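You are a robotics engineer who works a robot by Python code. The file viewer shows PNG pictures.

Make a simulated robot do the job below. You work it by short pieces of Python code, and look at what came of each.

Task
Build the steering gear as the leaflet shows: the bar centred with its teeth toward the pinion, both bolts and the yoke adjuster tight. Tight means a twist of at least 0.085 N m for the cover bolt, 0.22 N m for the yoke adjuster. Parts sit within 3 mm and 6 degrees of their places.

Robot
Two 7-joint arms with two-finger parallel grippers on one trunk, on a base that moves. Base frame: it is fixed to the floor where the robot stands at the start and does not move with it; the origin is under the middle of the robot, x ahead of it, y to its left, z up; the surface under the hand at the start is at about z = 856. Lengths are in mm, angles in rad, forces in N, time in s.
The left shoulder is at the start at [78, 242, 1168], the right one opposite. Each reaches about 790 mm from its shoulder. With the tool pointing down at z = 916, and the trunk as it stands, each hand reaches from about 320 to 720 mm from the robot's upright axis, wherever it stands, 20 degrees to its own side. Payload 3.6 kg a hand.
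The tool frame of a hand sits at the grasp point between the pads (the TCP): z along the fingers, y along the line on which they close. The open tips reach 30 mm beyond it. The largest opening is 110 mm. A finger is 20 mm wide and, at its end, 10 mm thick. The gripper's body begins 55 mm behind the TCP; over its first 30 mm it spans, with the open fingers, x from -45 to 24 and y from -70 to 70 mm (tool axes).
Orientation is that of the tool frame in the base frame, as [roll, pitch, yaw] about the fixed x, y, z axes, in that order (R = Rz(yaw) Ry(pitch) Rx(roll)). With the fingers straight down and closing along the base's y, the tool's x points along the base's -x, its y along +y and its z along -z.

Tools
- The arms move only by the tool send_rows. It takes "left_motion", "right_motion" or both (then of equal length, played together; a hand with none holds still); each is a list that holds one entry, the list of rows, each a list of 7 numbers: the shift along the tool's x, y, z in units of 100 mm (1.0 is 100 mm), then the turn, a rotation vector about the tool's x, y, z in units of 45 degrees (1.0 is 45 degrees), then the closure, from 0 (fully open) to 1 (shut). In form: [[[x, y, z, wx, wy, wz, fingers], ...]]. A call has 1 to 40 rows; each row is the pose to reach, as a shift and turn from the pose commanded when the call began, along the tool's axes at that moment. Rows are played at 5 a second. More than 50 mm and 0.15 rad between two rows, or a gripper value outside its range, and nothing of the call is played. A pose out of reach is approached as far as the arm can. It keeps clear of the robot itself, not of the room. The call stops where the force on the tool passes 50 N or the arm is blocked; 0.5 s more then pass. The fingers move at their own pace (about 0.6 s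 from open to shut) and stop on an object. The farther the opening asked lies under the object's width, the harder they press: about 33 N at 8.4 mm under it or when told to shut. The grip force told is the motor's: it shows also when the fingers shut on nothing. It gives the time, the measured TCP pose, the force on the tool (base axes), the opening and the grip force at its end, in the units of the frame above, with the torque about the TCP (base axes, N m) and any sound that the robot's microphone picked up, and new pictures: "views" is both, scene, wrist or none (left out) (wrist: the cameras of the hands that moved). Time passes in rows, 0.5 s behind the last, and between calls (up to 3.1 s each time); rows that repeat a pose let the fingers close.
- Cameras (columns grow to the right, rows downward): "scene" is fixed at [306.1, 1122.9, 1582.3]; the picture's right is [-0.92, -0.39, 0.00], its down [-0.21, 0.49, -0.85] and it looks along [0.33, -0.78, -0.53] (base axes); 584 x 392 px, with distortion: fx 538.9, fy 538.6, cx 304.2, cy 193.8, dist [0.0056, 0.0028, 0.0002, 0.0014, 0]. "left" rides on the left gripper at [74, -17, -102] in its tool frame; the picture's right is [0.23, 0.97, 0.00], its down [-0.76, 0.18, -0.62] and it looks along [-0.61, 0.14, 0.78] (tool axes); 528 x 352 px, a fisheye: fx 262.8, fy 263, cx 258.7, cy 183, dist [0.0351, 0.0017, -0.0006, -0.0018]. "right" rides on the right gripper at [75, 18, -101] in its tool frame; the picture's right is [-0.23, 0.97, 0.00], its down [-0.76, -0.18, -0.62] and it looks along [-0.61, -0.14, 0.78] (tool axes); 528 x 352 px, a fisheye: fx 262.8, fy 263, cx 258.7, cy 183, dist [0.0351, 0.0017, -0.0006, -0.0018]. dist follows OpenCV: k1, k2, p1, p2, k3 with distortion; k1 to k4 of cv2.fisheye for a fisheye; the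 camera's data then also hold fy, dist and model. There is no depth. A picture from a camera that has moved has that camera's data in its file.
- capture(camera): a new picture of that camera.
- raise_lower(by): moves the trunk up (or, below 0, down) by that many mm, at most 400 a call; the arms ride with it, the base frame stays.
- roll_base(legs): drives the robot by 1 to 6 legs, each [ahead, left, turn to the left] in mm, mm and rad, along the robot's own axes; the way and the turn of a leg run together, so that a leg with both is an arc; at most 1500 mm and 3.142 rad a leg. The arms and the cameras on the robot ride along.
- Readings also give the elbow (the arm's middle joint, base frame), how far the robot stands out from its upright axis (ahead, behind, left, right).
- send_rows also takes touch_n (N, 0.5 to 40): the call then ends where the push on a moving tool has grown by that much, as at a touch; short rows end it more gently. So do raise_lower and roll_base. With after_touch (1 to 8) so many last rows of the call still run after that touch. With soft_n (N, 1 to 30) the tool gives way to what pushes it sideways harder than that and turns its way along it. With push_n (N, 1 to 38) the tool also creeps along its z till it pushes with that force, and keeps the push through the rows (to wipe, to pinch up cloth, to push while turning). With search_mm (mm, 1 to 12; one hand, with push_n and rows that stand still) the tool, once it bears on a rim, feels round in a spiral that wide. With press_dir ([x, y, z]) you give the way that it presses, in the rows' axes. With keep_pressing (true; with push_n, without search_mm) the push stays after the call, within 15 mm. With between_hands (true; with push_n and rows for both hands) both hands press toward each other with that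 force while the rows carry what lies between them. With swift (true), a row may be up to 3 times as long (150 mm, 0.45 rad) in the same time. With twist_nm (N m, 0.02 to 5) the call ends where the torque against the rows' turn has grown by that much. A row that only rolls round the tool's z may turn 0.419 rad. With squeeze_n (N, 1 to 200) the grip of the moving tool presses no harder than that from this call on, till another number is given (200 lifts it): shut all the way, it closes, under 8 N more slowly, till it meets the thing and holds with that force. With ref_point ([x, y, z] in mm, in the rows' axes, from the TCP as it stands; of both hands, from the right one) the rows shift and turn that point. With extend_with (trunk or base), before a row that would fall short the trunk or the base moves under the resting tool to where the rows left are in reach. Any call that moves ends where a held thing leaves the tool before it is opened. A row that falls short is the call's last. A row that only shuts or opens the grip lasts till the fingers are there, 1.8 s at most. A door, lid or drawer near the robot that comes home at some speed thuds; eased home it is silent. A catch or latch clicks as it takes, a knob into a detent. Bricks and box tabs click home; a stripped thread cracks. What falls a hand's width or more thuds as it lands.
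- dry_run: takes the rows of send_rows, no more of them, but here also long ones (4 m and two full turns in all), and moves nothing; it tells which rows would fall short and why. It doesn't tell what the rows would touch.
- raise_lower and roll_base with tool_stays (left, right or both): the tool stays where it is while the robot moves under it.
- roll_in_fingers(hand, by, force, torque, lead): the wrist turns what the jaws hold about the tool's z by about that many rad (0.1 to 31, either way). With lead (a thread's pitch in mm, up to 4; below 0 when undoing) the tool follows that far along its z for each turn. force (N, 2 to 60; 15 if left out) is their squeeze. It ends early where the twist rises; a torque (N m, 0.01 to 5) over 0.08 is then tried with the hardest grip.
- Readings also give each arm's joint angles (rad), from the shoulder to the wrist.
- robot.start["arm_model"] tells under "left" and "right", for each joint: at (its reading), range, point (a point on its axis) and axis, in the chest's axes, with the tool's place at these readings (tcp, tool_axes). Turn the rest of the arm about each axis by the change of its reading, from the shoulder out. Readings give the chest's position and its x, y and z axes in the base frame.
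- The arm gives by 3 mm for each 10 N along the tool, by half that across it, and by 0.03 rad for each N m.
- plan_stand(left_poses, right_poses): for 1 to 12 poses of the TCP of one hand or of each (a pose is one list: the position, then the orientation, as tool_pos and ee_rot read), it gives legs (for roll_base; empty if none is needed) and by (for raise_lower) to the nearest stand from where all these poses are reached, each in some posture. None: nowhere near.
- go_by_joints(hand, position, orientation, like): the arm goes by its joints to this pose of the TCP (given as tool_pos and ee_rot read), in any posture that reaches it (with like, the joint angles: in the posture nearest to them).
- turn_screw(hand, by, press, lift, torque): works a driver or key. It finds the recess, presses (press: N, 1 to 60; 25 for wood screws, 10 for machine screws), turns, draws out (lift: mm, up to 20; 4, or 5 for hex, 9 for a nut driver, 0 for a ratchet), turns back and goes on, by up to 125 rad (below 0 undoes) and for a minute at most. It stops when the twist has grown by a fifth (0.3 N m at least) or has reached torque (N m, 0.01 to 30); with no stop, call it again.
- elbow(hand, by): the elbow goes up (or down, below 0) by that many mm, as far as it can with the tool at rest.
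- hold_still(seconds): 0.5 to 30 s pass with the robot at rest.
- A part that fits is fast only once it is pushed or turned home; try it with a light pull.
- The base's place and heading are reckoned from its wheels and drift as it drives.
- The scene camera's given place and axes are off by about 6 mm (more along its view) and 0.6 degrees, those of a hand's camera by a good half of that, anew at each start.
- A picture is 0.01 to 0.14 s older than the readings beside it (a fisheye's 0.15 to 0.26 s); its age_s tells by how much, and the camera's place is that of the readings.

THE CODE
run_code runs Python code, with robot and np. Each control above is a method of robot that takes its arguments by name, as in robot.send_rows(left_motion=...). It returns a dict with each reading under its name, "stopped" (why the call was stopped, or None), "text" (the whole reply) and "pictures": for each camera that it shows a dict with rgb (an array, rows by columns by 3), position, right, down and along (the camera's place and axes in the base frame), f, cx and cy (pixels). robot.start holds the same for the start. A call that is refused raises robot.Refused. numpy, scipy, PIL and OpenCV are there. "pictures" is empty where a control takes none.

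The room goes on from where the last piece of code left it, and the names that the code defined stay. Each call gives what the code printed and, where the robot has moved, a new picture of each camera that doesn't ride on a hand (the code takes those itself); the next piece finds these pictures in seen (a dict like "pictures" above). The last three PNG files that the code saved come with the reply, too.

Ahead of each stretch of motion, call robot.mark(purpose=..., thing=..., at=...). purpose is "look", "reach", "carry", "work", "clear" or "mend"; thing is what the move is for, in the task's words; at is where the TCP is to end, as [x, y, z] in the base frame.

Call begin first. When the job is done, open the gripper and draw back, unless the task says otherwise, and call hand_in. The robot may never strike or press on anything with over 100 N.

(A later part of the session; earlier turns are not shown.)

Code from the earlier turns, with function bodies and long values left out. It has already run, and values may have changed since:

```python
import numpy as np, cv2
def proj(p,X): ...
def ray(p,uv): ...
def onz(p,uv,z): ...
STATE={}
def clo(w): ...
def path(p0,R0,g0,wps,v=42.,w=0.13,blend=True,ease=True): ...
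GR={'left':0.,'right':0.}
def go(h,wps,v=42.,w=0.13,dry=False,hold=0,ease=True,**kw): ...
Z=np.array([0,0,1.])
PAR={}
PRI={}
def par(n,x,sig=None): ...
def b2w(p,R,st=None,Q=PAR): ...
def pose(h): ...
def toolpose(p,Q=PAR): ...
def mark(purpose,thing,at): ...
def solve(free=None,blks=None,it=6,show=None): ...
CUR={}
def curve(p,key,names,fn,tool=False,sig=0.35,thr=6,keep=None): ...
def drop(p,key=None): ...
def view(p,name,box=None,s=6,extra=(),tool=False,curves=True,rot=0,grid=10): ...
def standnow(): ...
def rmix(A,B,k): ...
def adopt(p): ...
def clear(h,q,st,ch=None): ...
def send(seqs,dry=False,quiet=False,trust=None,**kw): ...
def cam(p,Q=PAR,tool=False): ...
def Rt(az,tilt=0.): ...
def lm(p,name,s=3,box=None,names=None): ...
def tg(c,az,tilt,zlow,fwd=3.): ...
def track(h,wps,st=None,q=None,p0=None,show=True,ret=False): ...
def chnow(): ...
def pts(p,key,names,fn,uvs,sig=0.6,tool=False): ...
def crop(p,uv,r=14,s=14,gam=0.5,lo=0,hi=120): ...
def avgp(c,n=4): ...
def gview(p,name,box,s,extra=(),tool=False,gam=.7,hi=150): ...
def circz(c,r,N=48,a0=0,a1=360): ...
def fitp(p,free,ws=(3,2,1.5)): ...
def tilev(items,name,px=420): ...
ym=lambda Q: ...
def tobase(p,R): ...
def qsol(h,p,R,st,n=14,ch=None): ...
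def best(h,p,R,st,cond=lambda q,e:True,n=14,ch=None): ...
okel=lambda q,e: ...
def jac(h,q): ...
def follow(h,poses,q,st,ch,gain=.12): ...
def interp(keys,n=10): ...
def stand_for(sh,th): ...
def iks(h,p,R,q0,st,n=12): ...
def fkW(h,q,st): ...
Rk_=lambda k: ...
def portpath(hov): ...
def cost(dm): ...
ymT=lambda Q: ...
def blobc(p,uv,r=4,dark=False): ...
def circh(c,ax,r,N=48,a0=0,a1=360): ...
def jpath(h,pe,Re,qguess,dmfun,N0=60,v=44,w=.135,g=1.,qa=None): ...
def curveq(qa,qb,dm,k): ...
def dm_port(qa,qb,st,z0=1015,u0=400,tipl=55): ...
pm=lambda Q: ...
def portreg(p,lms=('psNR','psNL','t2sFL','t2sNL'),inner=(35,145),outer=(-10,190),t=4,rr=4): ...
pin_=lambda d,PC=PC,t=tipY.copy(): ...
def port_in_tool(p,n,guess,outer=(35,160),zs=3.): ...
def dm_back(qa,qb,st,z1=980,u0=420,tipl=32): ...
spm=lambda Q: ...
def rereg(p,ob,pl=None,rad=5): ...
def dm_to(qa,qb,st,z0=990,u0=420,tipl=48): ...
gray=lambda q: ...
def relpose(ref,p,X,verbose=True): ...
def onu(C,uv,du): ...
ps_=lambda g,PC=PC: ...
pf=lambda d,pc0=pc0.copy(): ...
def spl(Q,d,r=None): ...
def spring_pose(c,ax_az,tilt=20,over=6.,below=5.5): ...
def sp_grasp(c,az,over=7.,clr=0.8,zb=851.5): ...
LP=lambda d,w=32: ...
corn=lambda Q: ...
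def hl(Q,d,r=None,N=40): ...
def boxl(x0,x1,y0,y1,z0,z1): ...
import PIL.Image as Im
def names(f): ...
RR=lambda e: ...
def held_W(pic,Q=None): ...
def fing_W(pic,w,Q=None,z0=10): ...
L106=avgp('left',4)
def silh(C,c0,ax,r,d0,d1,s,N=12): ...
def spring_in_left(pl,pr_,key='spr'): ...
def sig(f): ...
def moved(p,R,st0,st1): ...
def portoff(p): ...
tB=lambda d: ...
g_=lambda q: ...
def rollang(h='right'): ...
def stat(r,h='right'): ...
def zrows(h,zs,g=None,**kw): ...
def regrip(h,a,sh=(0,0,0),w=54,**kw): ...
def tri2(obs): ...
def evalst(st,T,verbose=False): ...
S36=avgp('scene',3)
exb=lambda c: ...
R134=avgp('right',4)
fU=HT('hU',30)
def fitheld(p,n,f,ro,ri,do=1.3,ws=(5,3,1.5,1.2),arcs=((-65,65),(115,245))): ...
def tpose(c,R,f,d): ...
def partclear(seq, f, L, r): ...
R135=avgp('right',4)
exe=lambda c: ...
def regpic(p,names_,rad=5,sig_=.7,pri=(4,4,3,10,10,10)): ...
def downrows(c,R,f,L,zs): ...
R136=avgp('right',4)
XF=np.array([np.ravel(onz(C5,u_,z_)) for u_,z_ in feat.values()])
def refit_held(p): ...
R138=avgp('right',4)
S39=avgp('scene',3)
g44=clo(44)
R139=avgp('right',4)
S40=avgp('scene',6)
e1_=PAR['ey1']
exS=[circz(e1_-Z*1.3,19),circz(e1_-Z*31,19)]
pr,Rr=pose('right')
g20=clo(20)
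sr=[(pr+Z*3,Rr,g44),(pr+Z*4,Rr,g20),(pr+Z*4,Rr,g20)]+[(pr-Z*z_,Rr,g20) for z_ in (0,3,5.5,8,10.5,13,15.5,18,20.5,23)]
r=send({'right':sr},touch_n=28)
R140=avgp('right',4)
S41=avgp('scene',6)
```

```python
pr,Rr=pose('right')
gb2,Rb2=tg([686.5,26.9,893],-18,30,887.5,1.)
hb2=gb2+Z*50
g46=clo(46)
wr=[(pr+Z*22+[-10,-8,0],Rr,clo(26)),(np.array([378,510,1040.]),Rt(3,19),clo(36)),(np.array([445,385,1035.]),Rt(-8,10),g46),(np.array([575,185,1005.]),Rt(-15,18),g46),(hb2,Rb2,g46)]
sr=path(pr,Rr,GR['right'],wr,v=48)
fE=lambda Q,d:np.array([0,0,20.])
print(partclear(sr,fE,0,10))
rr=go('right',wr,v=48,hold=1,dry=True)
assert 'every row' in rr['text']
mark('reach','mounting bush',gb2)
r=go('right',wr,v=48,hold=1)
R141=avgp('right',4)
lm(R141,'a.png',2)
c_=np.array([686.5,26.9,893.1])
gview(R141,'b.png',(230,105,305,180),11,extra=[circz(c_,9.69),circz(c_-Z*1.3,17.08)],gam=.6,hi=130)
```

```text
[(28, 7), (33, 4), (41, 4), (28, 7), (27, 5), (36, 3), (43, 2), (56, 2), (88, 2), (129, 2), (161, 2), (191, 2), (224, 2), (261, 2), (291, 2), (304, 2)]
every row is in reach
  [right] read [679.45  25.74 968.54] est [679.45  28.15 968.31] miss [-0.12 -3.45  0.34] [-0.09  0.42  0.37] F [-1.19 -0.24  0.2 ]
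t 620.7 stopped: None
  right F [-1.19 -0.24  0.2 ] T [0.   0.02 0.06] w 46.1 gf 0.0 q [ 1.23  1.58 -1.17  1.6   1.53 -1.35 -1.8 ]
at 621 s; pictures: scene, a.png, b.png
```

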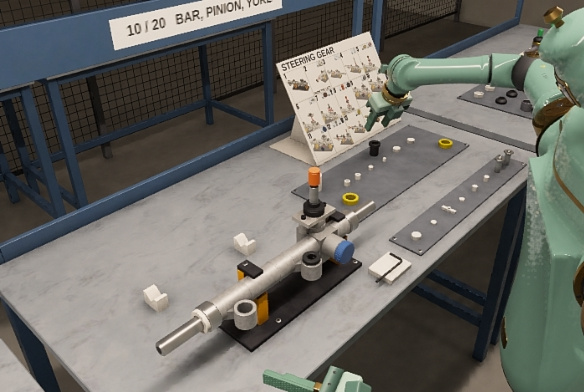

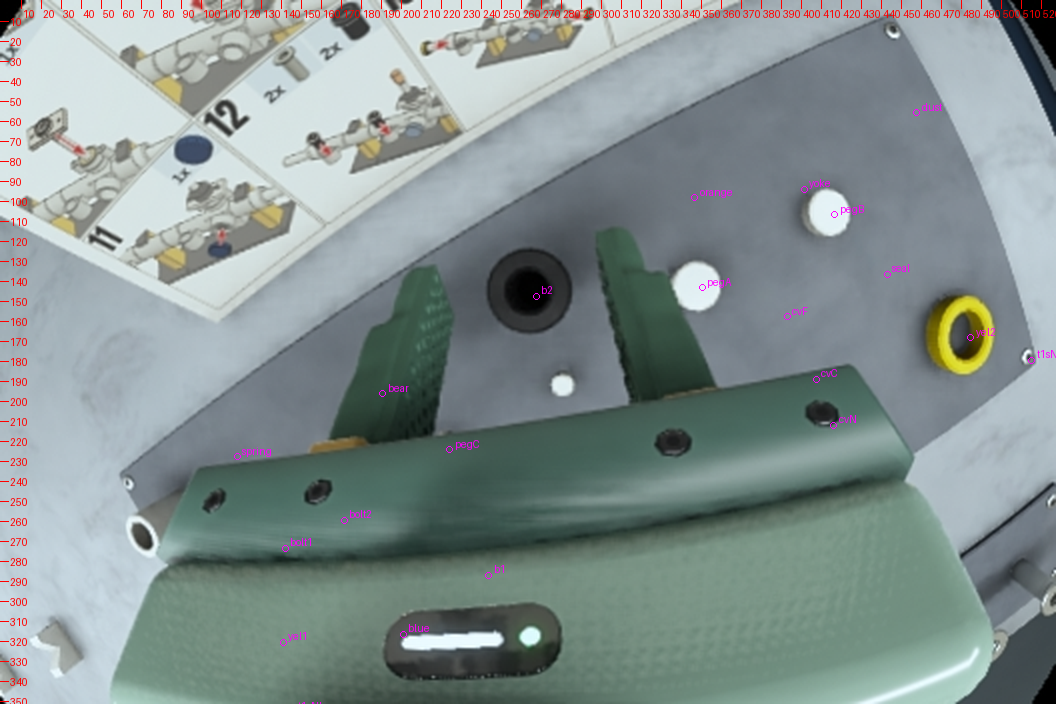

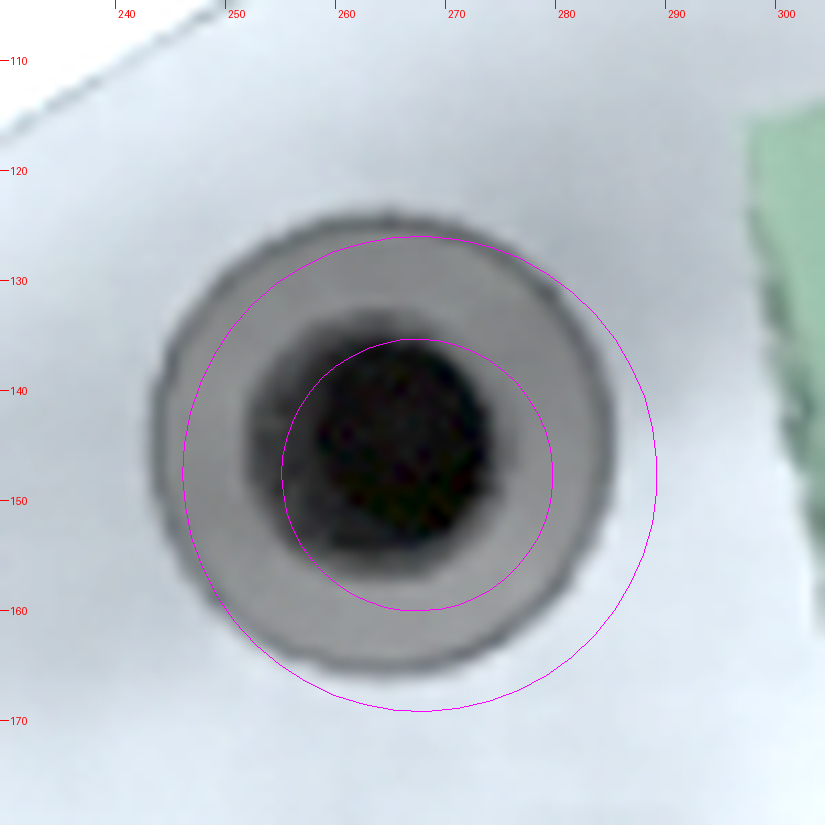

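```python
e_='e%d'%R141['id'];PRI[e_][1][:]=[4,4,3,8,8,8]
uv_={'pegB':(413.7,105.6),'pegD':blobc(R141,(281,192),7),'t1sFL':blobc(R141,(64,242),4),'t1sFR':blobc(R141,(446.5,15),5),'yel2':(482,167),'pegA':(347.7,142.4)}
pts(R141,'reg',[],lambda Q,ns=list(uv_):[Q[n_][:3] for n_ in ns],list(uv_.values()),.8);solve([e_]);print(PAR[e_],(np.array(list(uv_.values()))-proj(cam(R141,PAR,False),np.array([PAR[n_][:3] for n_ in uv_]))).round(1).tolist())
c_=np.ravel(onz(cam(R141,PAR,False),(264.2,144.7),893.1));par('bu2',c_,[2,2,.6])
curve(R141,'bo',['bu2'],lambda Q,C:circz(Q['bu2']-Z*1.3,17.08,40))
fitp(R141,['bu2',e_],ws=(2,1.5));view(R141,'b.png',(230,110,300,180),10)
M_=cv2.getRotationMatrix2D((200,60),-38,1.0)
Im.fromarray(cv2.resize(R141['rgb'][0:130,120:330],None,fx=7,fy=7,interpolation=cv2.INTER_CUBIC)).save('a.png')
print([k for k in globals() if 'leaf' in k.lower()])
```

```text
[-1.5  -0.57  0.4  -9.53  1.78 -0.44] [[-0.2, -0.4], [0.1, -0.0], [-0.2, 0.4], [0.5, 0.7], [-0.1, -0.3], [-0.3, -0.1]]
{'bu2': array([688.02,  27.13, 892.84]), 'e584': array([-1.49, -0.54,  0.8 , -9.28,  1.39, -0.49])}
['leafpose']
at 621 s; pictures: b.png, a.png
```

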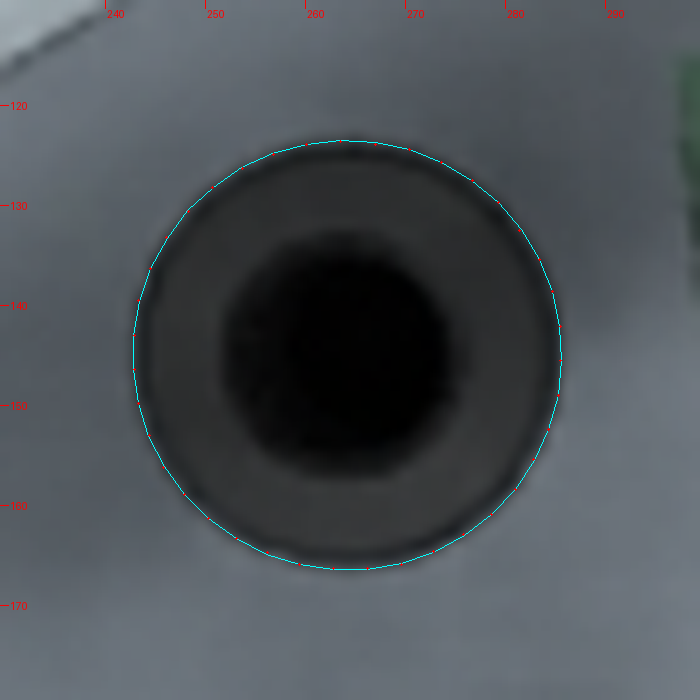

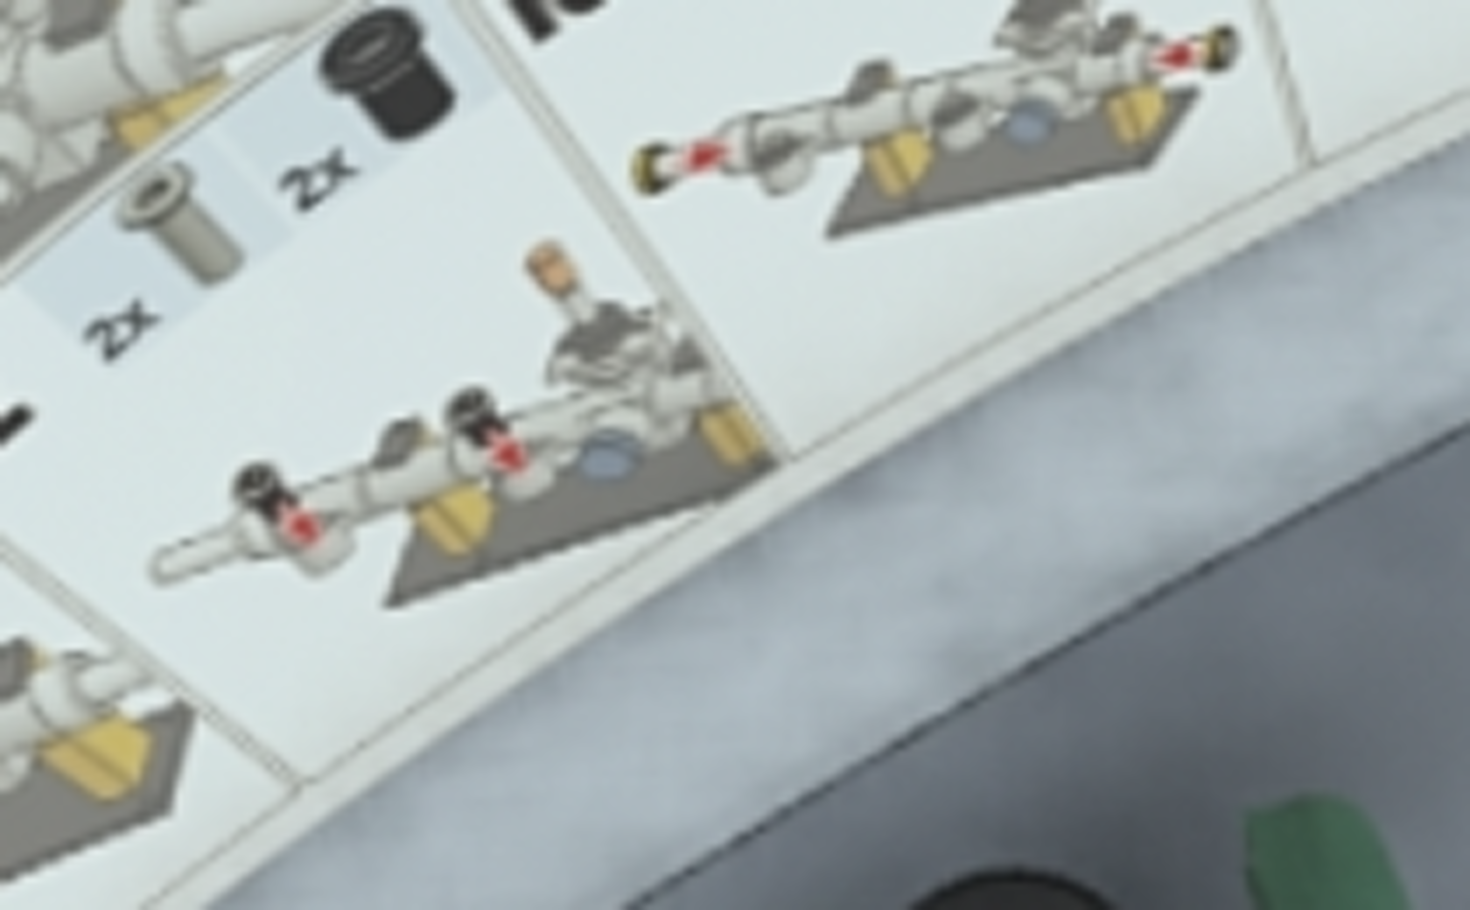

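```python
adopt(R141)
gb2,Rb2=tg(PAR['bu2'],-18,30,PAR['bu2'][2]-5.6,0.5)
pr,Rr=pose('right')
sr=path(pr,Rr,GR['right'],[(gb2+Z*18,Rb2,g46),(gb2,Rb2,g46)],v=14)
sr+=[sr[-1]]
r=send({'right':sr})
R142=avgp('right',3)
PAR['hU'][:]=np.r_[Rb2.T@(PAR['bu2']-gb2),0,0];PRI['hU'][0][:]=PAR['hU'];PRI['hU'][1][:]=[2,2,2,.01,.01];print(PAR['hU'])
for p in (R134,R135): 
    for k in [k for k in list(CUR) if k[0]==p['id'] and k[1][0]=='h']: drop(p,k[1])
fitheld(R142,'hU',fU,17.08,9.69,arcs=((-90,90),(90,270)))
cor=lambda f:(np.array([-10,0,30.3])-f(PAR,0))@np.array([[.866,0,.5],[-.5,0,.866]]).T
print('corner fwd/down of the top centre',cor(fU))
view(R142,'a.png',(205,95,320,195),8,tool=True)
```

```text
[right] read [682.08  29.64 915.75] est [681.51  29.31 917.73] miss [ 0.65  0.35 -2.2 ] [ 0.22  0.06 -0.2 ] F [-0.74  0.26 -0.7 ]
t 622.2 stopped: None
  right F [-0.74  0.26 -0.7 ] T [0.03 0.01 0.01] w 46.1 gf 0.1 q [ 1.14  1.54 -1.23  1.55  1.42 -1.19 -1.77]
[-6.57 -0.   25.2   0.    0.  ]
hU [-10.28  -7.07  20.56   0.    -0.  ]
corner fwd/down of the top centre [5.12 8.29]
at 622 s; pictures: scene, a.png
```

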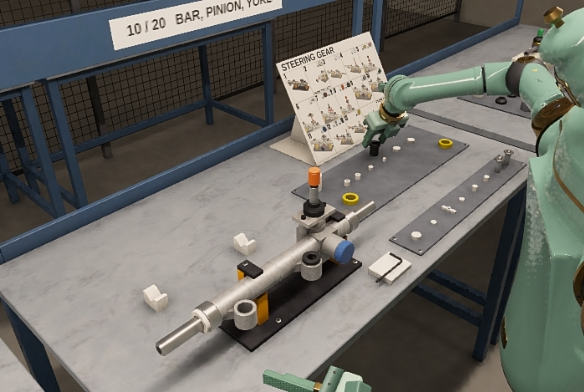

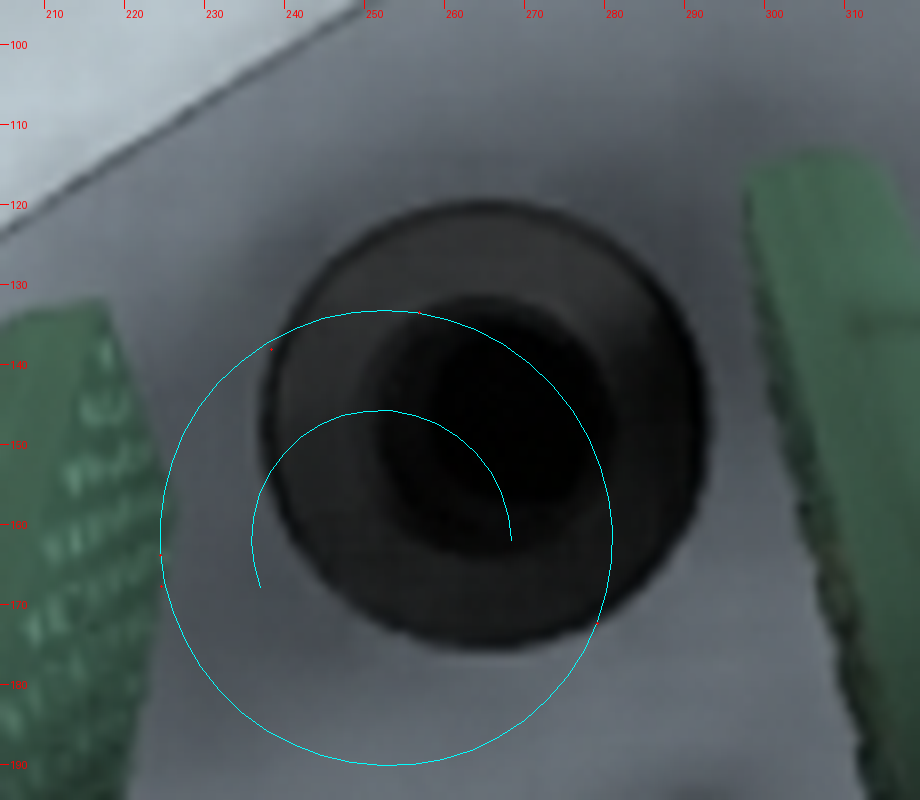

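```python
def initheld(p,n,uv,rpx,r,do=1.3,tilt=30):
    C=cam(p,PAR,True);d_=np.ravel(ray(C,uv));t_=np.radians(tilt);dn=np.array([-np.sin(t_),0,np.cos(t_)])
    PAR[n][:3]=C['position']+d_*(r*263.5/rpx)-do*dn;PAR[n][3:]=0;PRI[n][0][:]=PAR[n];PRI[n][1][:]=[3,3,4,.01,.01]
def boost(p,k=2.5):
    if 'raw' not in p: p['raw']=p['rgb'];p['rgb']=np.clip(p['rgb'].astype(np.float32)*k,0,255).astype(np.uint8)
drop(R142);boost(R142);initheld(R142,'hU',(265,147.5),28.2,17.08);print(PAR['hU'])
fitheld(R142,'hU',fU,17.08,None,ws=(2,1.5),arcs=((-90,90),(90,270)))
print('corner fwd/down of the top centre',cor(fU))
view(R142,'a.png',(205,95,320,195),8,tool=True)
```

```text
[-6.43  1.6  27.88  0.    0.  ]
hU [-5.91  1.63 26.64 -0.   -0.  ]
corner fwd/down of the top centre [-1.71  5.22]
at 622 s; pictures: a.png
```

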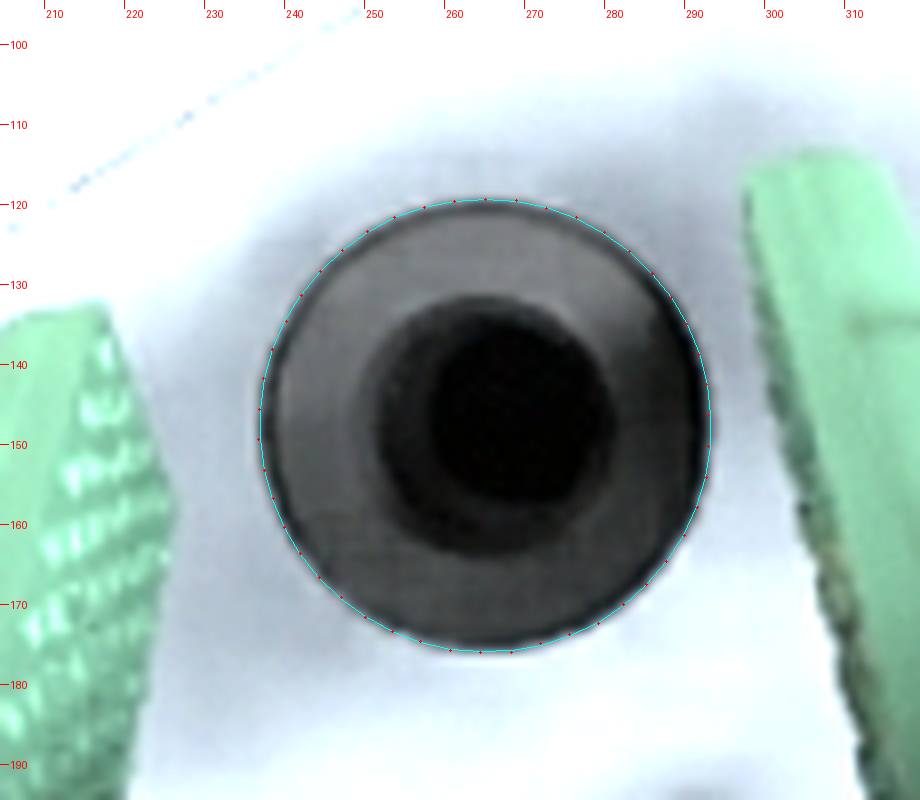

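```python
pr,Rr=pose('right');pg=pr+Rr@[0,1.7,0]-Z*.6
r=send({'right':[(pg,Rr,g46),(pg,Rr,1.0)]})
R143=avgp('right',4);drop(R142);boost(R143);PAR['hU'][:3]+=[.3,-1.8,-.5];PRI['hU'][0][:]=PAR['hU']
fitheld(R143,'hU',fU,17.08,None,ws=(3,2,1.5));print('corner',cor(fU))
view(R143,'a.png',(215,100,310,190),8,tool=True)
# eye 2 from the pictures at eye 1
par('ey2',[407,762,961.3],[2.5,2.5,1.]);
for p,u_ in ((R135,(96,118)),(R136,(88.5,149))):
    curve(p,'e2',['ey2'],lambda Q,C:circz(Q['ey2'],17.79,24,-30,200))
    curve(p,'e2i',['ey2'],lambda Q,C:circz(Q['ey2']-Z*1.4,12.91,24,20,160))
Im.fromarray(np.hstack([np.array(view(p,'tmp.jpg',b_,9)) for p,b_ in ((R135,(70,90,140,150)),(R136,(62,120,132,180)))])).save('b.png')
pr,Rr=pose('right')
for az_ in (45,55):
    RE2=Rt(az_,30);e45=np.array([np.cos(np.radians(az_)),np.sin(np.radians(az_)),0])
    hE2=tpose(PAR['ey2']-e45*32+Z*14,RE2,fU,38.6)
    wr=[(pr+Z*32+[-2,3,0],Rt(-18,28),None),(np.array([585,175,1020.]),Rt(-14,15),None),(np.array([445,385,1062.]),Rt(-3,8),None),(np.array([383,510,1062.]),Rt(12,17),None),(np.array([365,630,1055.]),Rt(az_*.7,26),None),(hE2,RE2,None)]
    track('right',[(w_[0],w_[1],0) for w_ in wr]+[(tpose(PAR['ey2']+Z*8,RE2,fU,38.6),RE2,0),(tpose(PAR['ey2'],RE2,fU,7.5),RE2,0)])
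```

```text
[right] read [680.43  28.41 916.35] est [680.93  27.76 917.05] miss [-0.53  0.74 -0.78] [ 0.17  0.05 -0.16] F [-0.78 -0.19  1.5 ]
t 623.0 stopped: None
  right F [-0.78 -0.19  1.5 ] T [ 0.04 -0.02 -0.04] w 32.4 gf 33.1 q [ 1.14  1.54 -1.23  1.56  1.42 -1.18 -1.77]
hU [-5.05 -0.37 24.92 -0.    0.  ]
corner [-1.59  7.14]
[679.  31. 949.] margin (0.95, 4, 0.0) q [ 1.03  1.56 -1.01  1.56  1.53 -1.33 -1.8 ] elbow [ 334.  -62. 1158.] (110, 'palm', 'bench')
[ 585.  175. 1020.] margin (0.59, 4, 0.0) q [ 1.17  1.41 -0.82  1.93  2.02 -2.09 -1.21] elbow [ 363.  -36. 1144.] (138, 'palm', 'bench')
[ 445.  385. 1062.] margin (0.38, 4, 0.0) q [ 2.05  0.9  -1.65  2.12  2.36 -2.02 -0.68] elbow [ 441.   99. 1230.] (64, 'palm', 'pinion')
[ 383.  510. 1062.] margin (0.39, 4, 0.0) q [ 2.03  0.46 -1.62  2.04  2.21 -1.98 -0.61] elbow [ 448.  235. 1248.] (52, 'palm', 'pinion')
[ 365.  630. 1055.] margin (0.52, 4, 0.0) q [ 1.91  0.16 -1.56  1.77  1.92 -1.93 -0.93] elbow [ 425.  329. 1219.] (70, 'palm', 'pinion')
[ 379.  733. 1038.] margin (0.34, 2, 0.0) q [ 1.8  -0.06 -1.53  1.36  1.66 -1.7  -1.43] elbow [ 391.  388. 1186.] (85, 'palm', 'pinion')
[ 402.  756. 1032.] margin (0.28, 2, 0.0) q [ 1.77 -0.12 -1.51  1.17  1.62 -1.65 -1.58] elbow [ 379.  404. 1177.] (88, 'palm', 'clampL')
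[402. 756. 993.] margin (0.28, 2, 0.0) q [ 1.7  -0.12 -1.55  1.18  1.54 -1.58 -1.58] elbow [ 379.  403. 1155.] (53, 'palm', 'clampL')
[679.  31. 949.] margin (0.95, 4, 0.0) q [ 1.03  1.56 -1.01  1.56  1.53 -1.33 -1.8 ] elbow [ 334.  -62. 1158.] (110, 'palm', 'bench')
[ 585.  175. 1020.] margin (0.59, 4, 0.0) q [ 1.17  1.41 -0.82  1.93  2.02 -2.09 -1.21] elbow [ 363.  -36. 1144.] (138, 'palm', 'bench')
[ 445.  385. 1062.] margin (0.38, 4, 0.0) q [ 2.05  0.9  -1.65  2.12  2.36 -2.02 -0.68] elbow [ 441.   99. 1230.] (64, 'palm', 'pinion')
[ 383.  510. 1062.] margin (0.39, 4, 0.0) q [ 2.03  0.46 -1.62  2.04  2.21 -1.98 -0.61] elbow [ 448.  235. 1248.] (52, 'palm', 'pinion')
[ 365.  630. 1055.] margin (0.52, 4, 0.0) q [ 1.86  0.19 -1.51  1.8   1.88 -1.92 -1.07] elbow [ 431.  321. 1207.] (66, 'palm', 'pinion')
[ 384.  729. 1038.] margin (0.41, 2, 0.0) q [ 1.77  0.   -1.49  1.41  1.64 -1.62 -1.66] elbow [ 404.  372. 1179.] (77, 'palm', 'pinion')
[ 403.  755. 1032.] margin (0.33, 2, 0.0) q [ 1.75 -0.07 -1.48  1.21  1.61 -1.57 -1.79] elbow [ 389.  392. 1171.] (81, 'fore', 'pinion')
[403. 755. 993.] margin (0.33, 2, 0.0) q [ 1.68 -0.07 -1.51  1.22  1.53 -1.51 -1.79] elbow [ 390.  391. 1149.] (48, 'palm', 'clampL')
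at 623 s; pictures: scene, a.png, b.png
```

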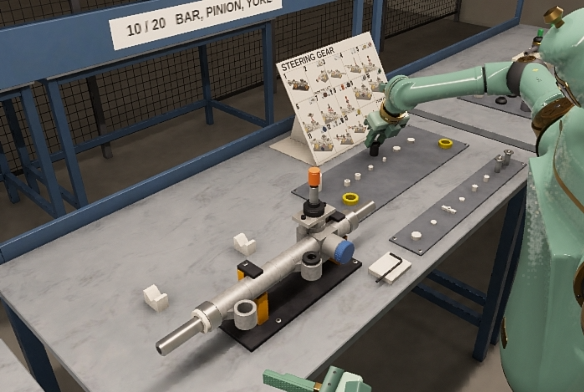

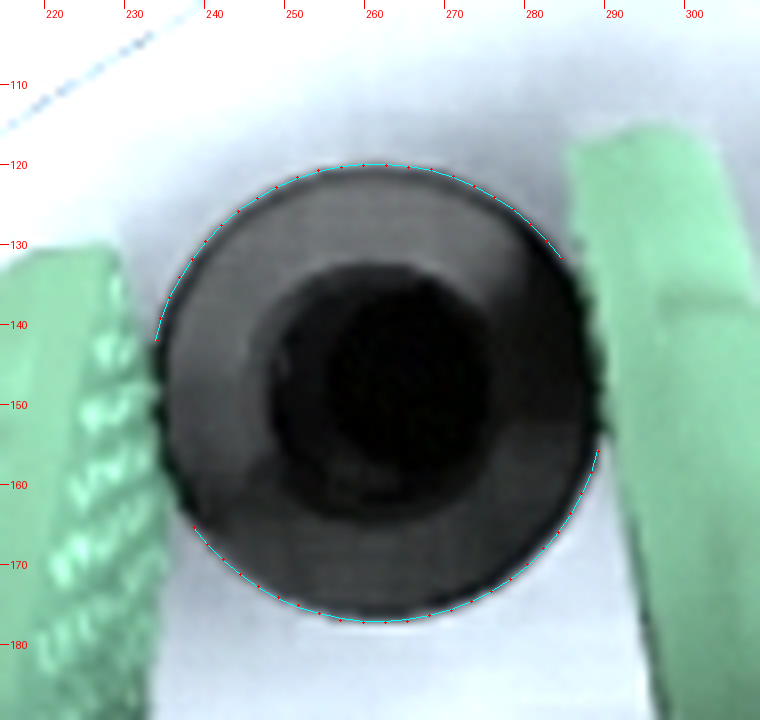

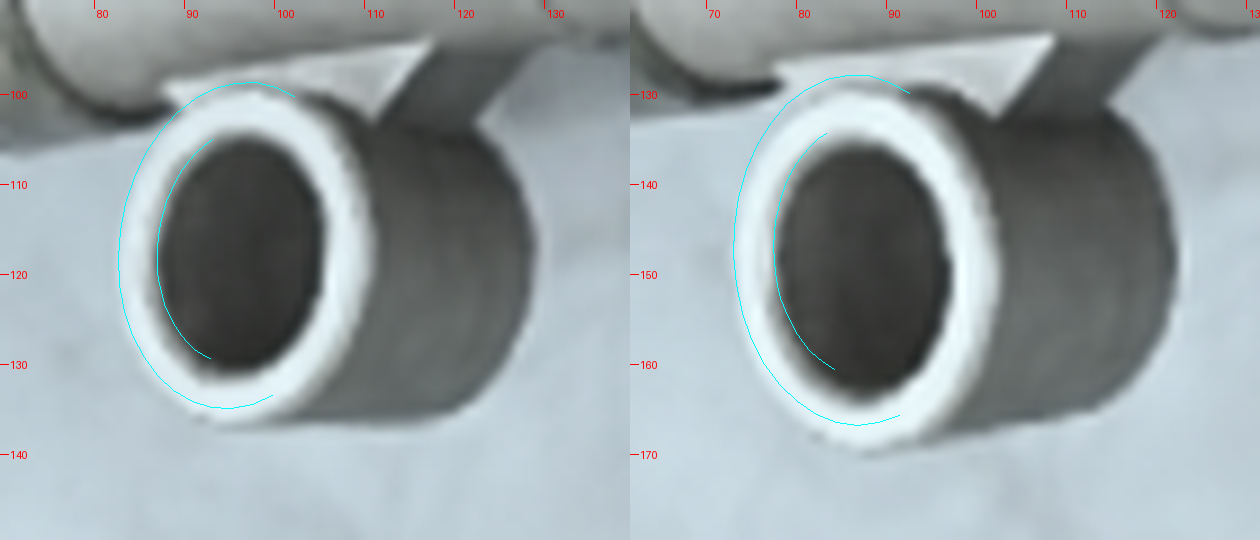

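```python
for p in (R135,R136): drop(p,'e2');drop(p,'e2i')
PAR['ey2'][:]=[405.6,761.6,961.3];PRI['ey2'][0][:]=PAR['ey2']
az_=50;RE2=Rt(az_,30);e50=np.array([np.cos(np.radians(az_)),np.sin(np.radians(az_)),0])
hE2=tpose(PAR['ey2']-e50*32+Z*14,RE2,fU,38.6)
wr=[(pr+Z*32+[-2,3,0],Rt(-18,28),None),(np.array([585,175,1020.]),Rt(-14,15),None),(np.array([445,385,1062.]),Rt(-3,8),None),(np.array([381,510,1064.]),Rt(12,17),None),(np.array([362,630,1060.]),Rt(35,26),None),(hE2,RE2,None)]
sr=path(pr,Rr,1.0,wr,v=46);print(partclear(sr,fU,38.6,15))
rr=go('right',wr,v=46,hold=1,dry=True)
assert 'every row' in rr['text']
mark('carry','mounting bush',tpose(PAR['ey2'],RE2,fU,7.5))
r=go('right',wr,v=46,hold=1)
R144=avgp('right',4)
lm(R144,'a.png',2)
view(R144,'b.png',(205,60,315,185),8,extra=exe(PAR['ey2']),curves=False)
print(r['right_elbow'],b2w(np.array(r['right_elbow']),np.eye(3))[0])
```

```text
[(299, 2), (275, 2), (244, 2), (216, 2), (193, 2), (161, 2), (118, 2), (78, 2), (43, 2), (27, 2), (36, 2), (35, 3), (25, 5), (32, 4), (27, 4), (41, 4), (39, 8), (50, 8), (31, 6), (27, 6), (16, 9)]
every row is in reach
  [right] read [ 381.1   729.72 1040.62] est [ 380.41  730.38 1038.79] miss [ 0.96 -0.96  2.62] [ 0.15 -0.07 -0.14] F [-0.61 -0.66 -0.1 ]
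t 628.2 stopped: None
  right F [-0.61 -0.66 -0.1 ] T [-0.01  0.02  0.03] w 32.4 gf 33.1 q [ 1.43 -0.14 -1.04  1.38  1.41 -2.12 -1.56]
[476.8, 235.2, 1087.9] [ 368.77  394.03 1088.98]
at 628 s; pictures: scene, a.png, b.png
```

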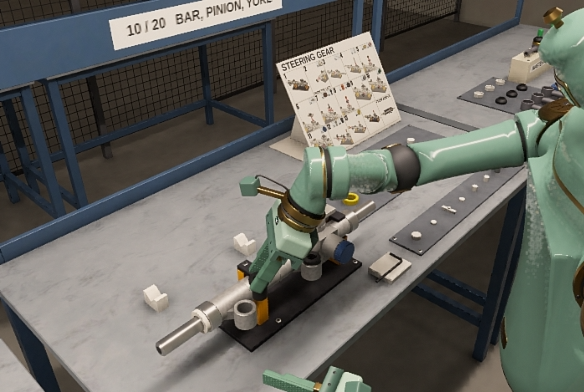

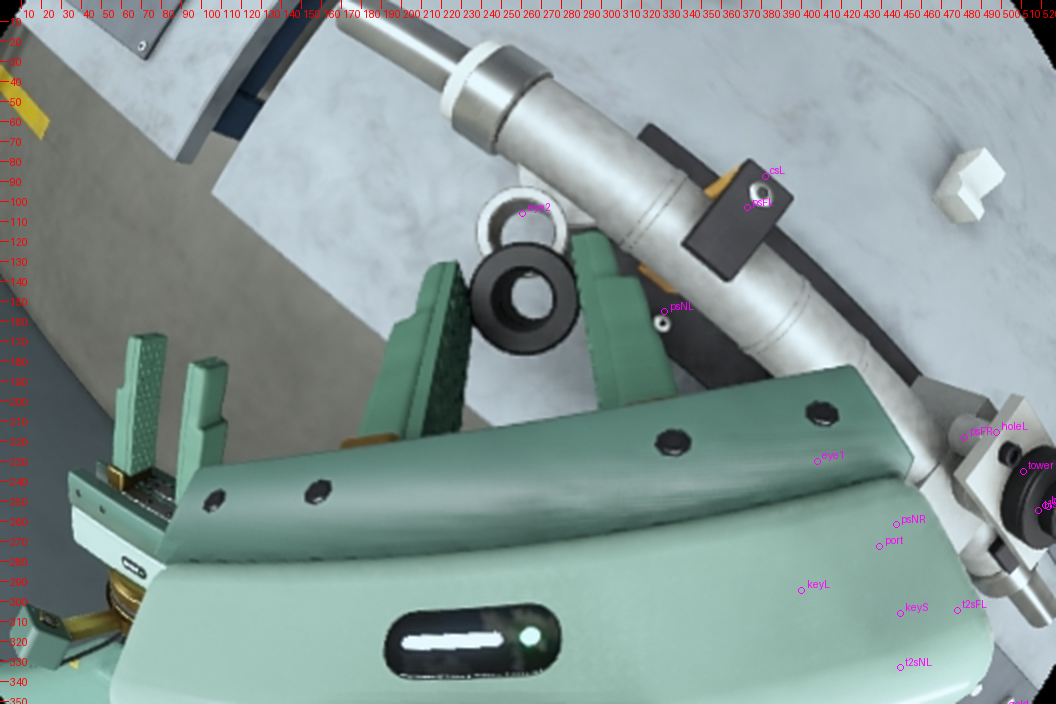

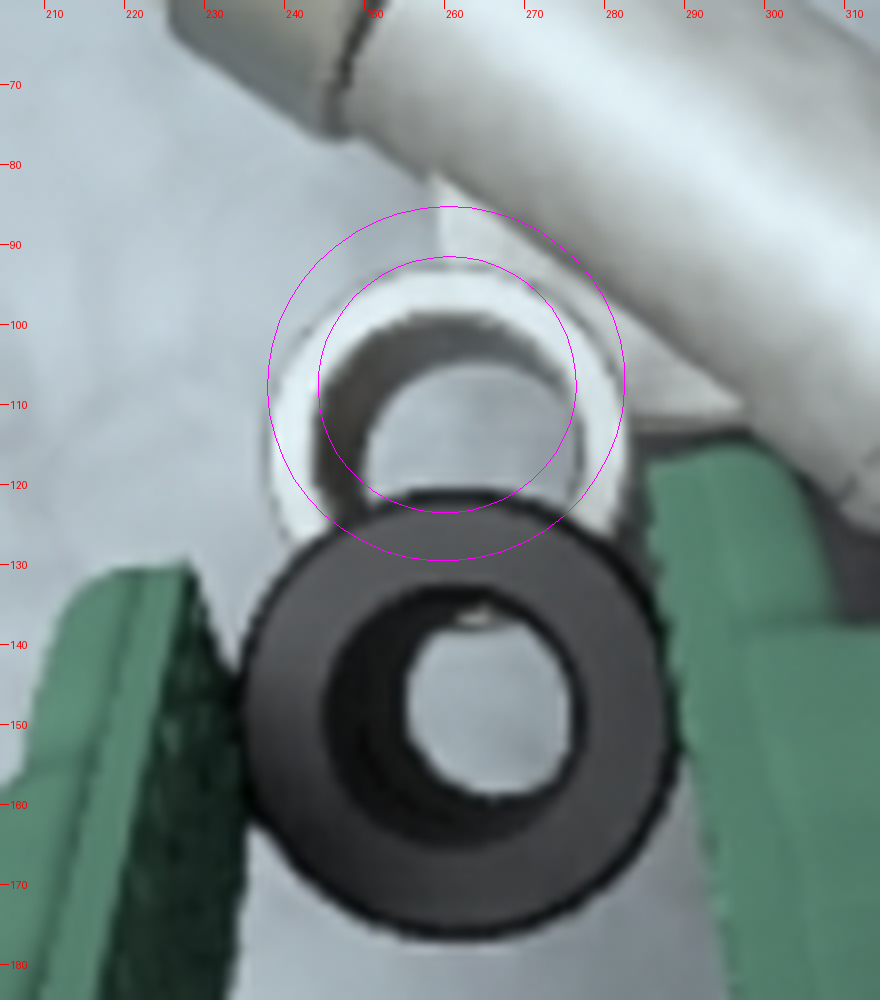

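```python
e_='e%d'%R144['id'];PRI[e_][1][:]=[7,7,4,8,8,8]
uvn=blobc(R144,(331,161.5),6);uvc=blobc(R144,(381,96.5),8)
# clamp screw as seen from the pictures at eye 1
csX=tri2([(R135,blobc(R135,(144.5,33),7)),(R136,blobc(R136,(134.5,59.5),7)),(L106,(82,24.5))]);print(csX,PAR['csL'],onz(cam(R136,PAR,False),blobc(R136,(134.5,59.5),7),PAR['csL'][2]))
csW=np.ravel(onz(cam(R136,PAR,False),blobc(R136,(134.5,59.5),7),PAR['csL'][2]))
pts(R144,'reg',[],lambda Q:[Q['psNL'],csW],[uvn,uvc],1.0)
pts(R144,'eyc',['ey2'],lambda Q:[Q['ey2']],[(260.2,114.7)],.7);solve([e_]);drop(R144,'eyc');print(PAR[e_])
curve(R144,'ei',['ey2'],lambda Q,C:circz(Q['ey2']-Z*1.4,12.91,24,0,145))
curve(R144,'eo',['ey2'],lambda Q,C:circz(Q['ey2'],17.79,16,-20,50))
curve(R144,'ej',['ey2'],lambda Q,C:circz(Q['ey2']-Z*.7,13.4,12,-60,-10))
fitp(R144,[e_,'ey2'],ws=(2,1.5,1.2))
drop(R143);PRI['hU'][1][3:]=40
curve(R144,'hb',['hU'],lambda Q,C:fU(Q,37.4,8.49,24,-185,-40),tool=True)
fitheld(R144,'hU',fU,17.08,9.69,ws=(2,1.5));print('corner',cor(fU))
view(R144,'b.png',(225,80,300,185),9)
p_,R_=toolpose(R144,PAR);print(p_+R_@fU(PAR,38.6)-PAR['ey2'],R_@(fU(PAR,1)-fU(PAR,0)))
q_=np.array(STATE['right_joint angles']);st=standnow();print(clear('right',q_,st,chnow())[:4])
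for z_ in (8,-31):
    m,e,j,qs=follow('right',[(tpose(PAR['ey2']+Z*z_,RE2,fU,38.6),RE2)]*2,q_,st,chnow(),gain=0);print(qs[-1][0],qs[-1][1],clear('right',qs[-1][0],st,chnow())[:4])
```

```text
[474.45 697.38 975.04] [476.28 698.4  974.8 ] [473.49 699.62 974.8 ]
[ 4.3   3.86 -0.69 -2.12 -5.41  2.81]
{'e595': array([ 5.54,  3.39, -3.96, -3.25, -2.85,  2.13]), 'ey2': array([406.46, 760.74, 961.51])}
hU [-5.13 -0.35 24.79 -3.97 -0.16]
corner [-1.47  7.21]
[-15.34 -20.86  10.69] [ 0.01 -0.   -1.  ]
[(73, 'fore', 'pinion'), (89, 'upper', 'clampR')]
[ 1.45 -0.2  -1.03  1.2   1.31 -1.99 -1.72] [ 358.34  412.08 1093.12] [(71, 'fore', 'pinion'), (87, 'palm', 'clampL')]
[ 1.38 -0.19 -1.06  1.2   1.23 -1.9  -1.76] [ 355.61  406.21 1070.43] [(50, 'palm', 'clampL'), (56, 'palm', 'eyes')]
at 628 s; pictures: b.png
```

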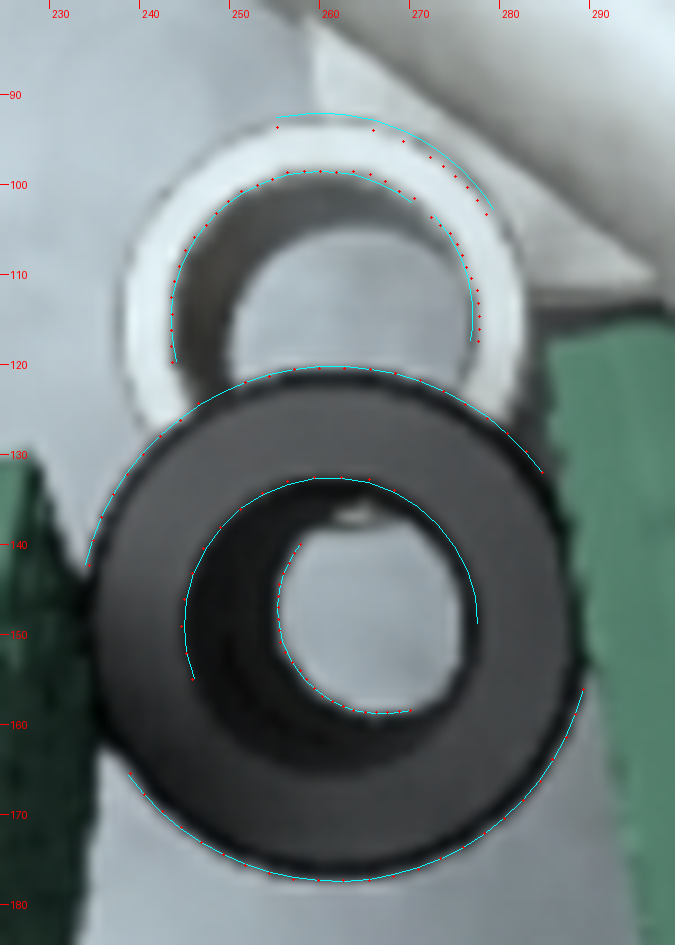

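```python
for k in ('ei','eo','ej'): drop(R144,k)
PRI[e_][0][2]=-2.2;PRI[e_][1][2]=.8;PRI['ey2'][1][:]=[1,1,.1]
pts(R144,'eyc',['ey2'],lambda Q:[Q['ey2']-Z*.4],[(260.4,115.4)],.15);solve([e_,'ey2']);print(PAR[e_],PAR['ey2'])
p_,R_=toolpose(R144,PAR);print(p_+R_@fU(PAR,38.6)-PAR['ey2'])
adopt(R144);pr,Rr=pose('right')
t0=tpose(PAR['ey2']+Z*6,RE2,fU,38.6)
sr=[(pr+(t0-pr)*k_,rmix(Rr,RE2,k_),1.0) for k_ in (.25,.6,.9,1)]
r=send({'right':sr})
R145=avgp('right',4)
C5=cam(R144,PAR,False)
feat2={'psNL':(uvn,861),'cs':(uvc,975),'c1':((341.5,121.5),976),'c2':((365,140),976),'c3':((396,98),976),'pl':((325,62),859),'col':((275.5,37.5),945),'col2':((245.5,77),945),'vb':((492,75),880),'bench':((106,96),851),'fl':((222,57),945)}
XG=np.array([np.ravel(onz(C5,u_,z_)) for u_,z_ in feat2.values()])
relpose(R144,R145,XG)
p_,R_=toolpose(R145,PAR);print(p_+R_@fU(PAR,38.6)-PAR['ey2'])
view(R145,'b.png',(215,95,310,195),9,extra=[circz(PAR['ey2']-Z*31.5,12.9),circz(PAR['ey2']-Z*1.3,19)],curves=False)
```

```text
[ 4.81  3.96 -2.12 -2.83 -4.82  1.26] [405.83 760.89 961.3 ]
[-15.31 -20.42  12.76]
  (resynced)
  [right] read [ 396.3   749.47 1035.26] est [ 396.3   749.47 1035.26] miss [-4.75 -5.04  5.34] [ 0.45  0.34 -0.02] F [ 0.99 -0.91  0.  ]
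t 629.9 stopped: None
  right F [ 0.99 -0.91  0.  ] T [ 0.   -0.01  0.01] w 32.4 gf 32.5 q [ 1.44 -0.18 -1.04  1.24  1.33 -2.   -1.69]
[ 4.75  4.59 -5.16 -6.23 -6.68 -3.06] [0.1 0.3 1.8 0.7 0.3 0.1 1.2 0.8 0.4 0.7 0.7]
[ 0.23 -0.55  6.18]
at 630 s; pictures: scene, b.png
```

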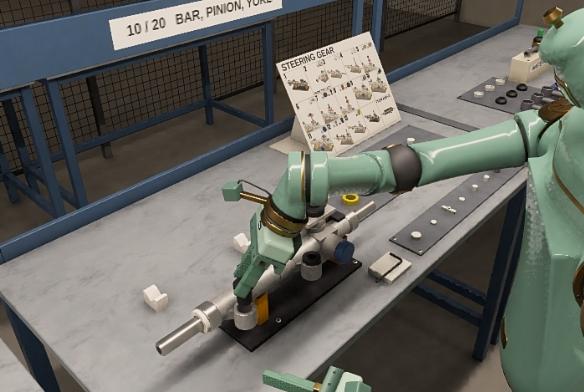

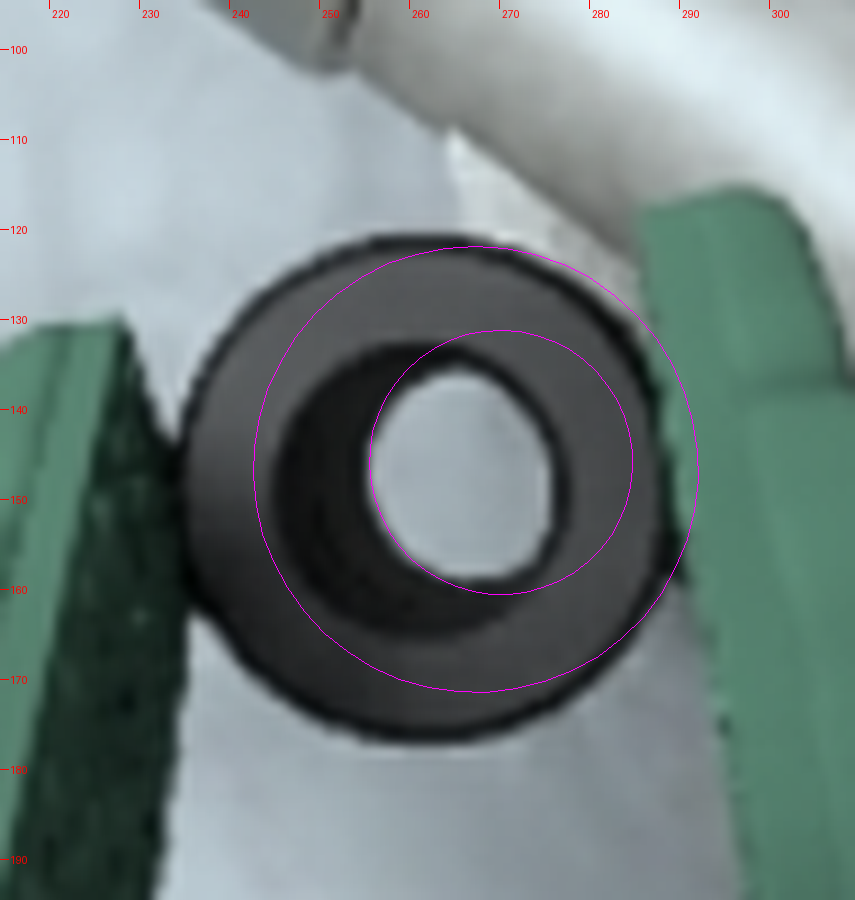

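```python
pr,Rr=pose('right')
dz=[2.5,4.5,6.5,8.5,10.5,13,16,20,24.5,29,32.5,35,37.5,40,42]
sr=[(pr+np.array([-.2,.5,0])-Z*z_,Rr,1.0) for z_ in dz]
mark('work','mounting bush',pr-Z*37)
r=send({'right':sr},touch_n=10)
print([l for l in r['text'].split('\n') if 'heard' in l],pose('right')[0]-pr)
R146=avgp('right',4);S42=avgp('scene',4)
view(R146,'b.png',(205,90,320,195),8,extra=[fU(PAR,1.3,17.08),fU(PAR,37.4,8.49)],tool=True,curves=False)
Im.fromarray(crop(S42,(246,308),24,18,.5,0,200)).save('c.png')
```

```text
[right] read [ 396.58  750.37 1019.86] est [ 396.1   749.97 1019.86] miss [ 0.5   0.44 26.6 ] [ 0.16 -0.34 -0.03] F [ 0.9  -0.41 -0.8 ]
t 632.3 stopped: stopped in row 10 (right hand): the force on the tool changed by as much as was asked; the commanded pose now lies on the row's line, as far along as the tool got
  right F [ 0.9  -0.41 -0.8 ] T [-0.    0.01 -0.02] w 32.4 gf 33.2 q [ 1.42 -0.18 -1.06  1.24  1.29 -1.96 -1.7 ]
[] [ -0.2   0.5 -15.4]
at 632 s; pictures: scene, b.png, c.png
```

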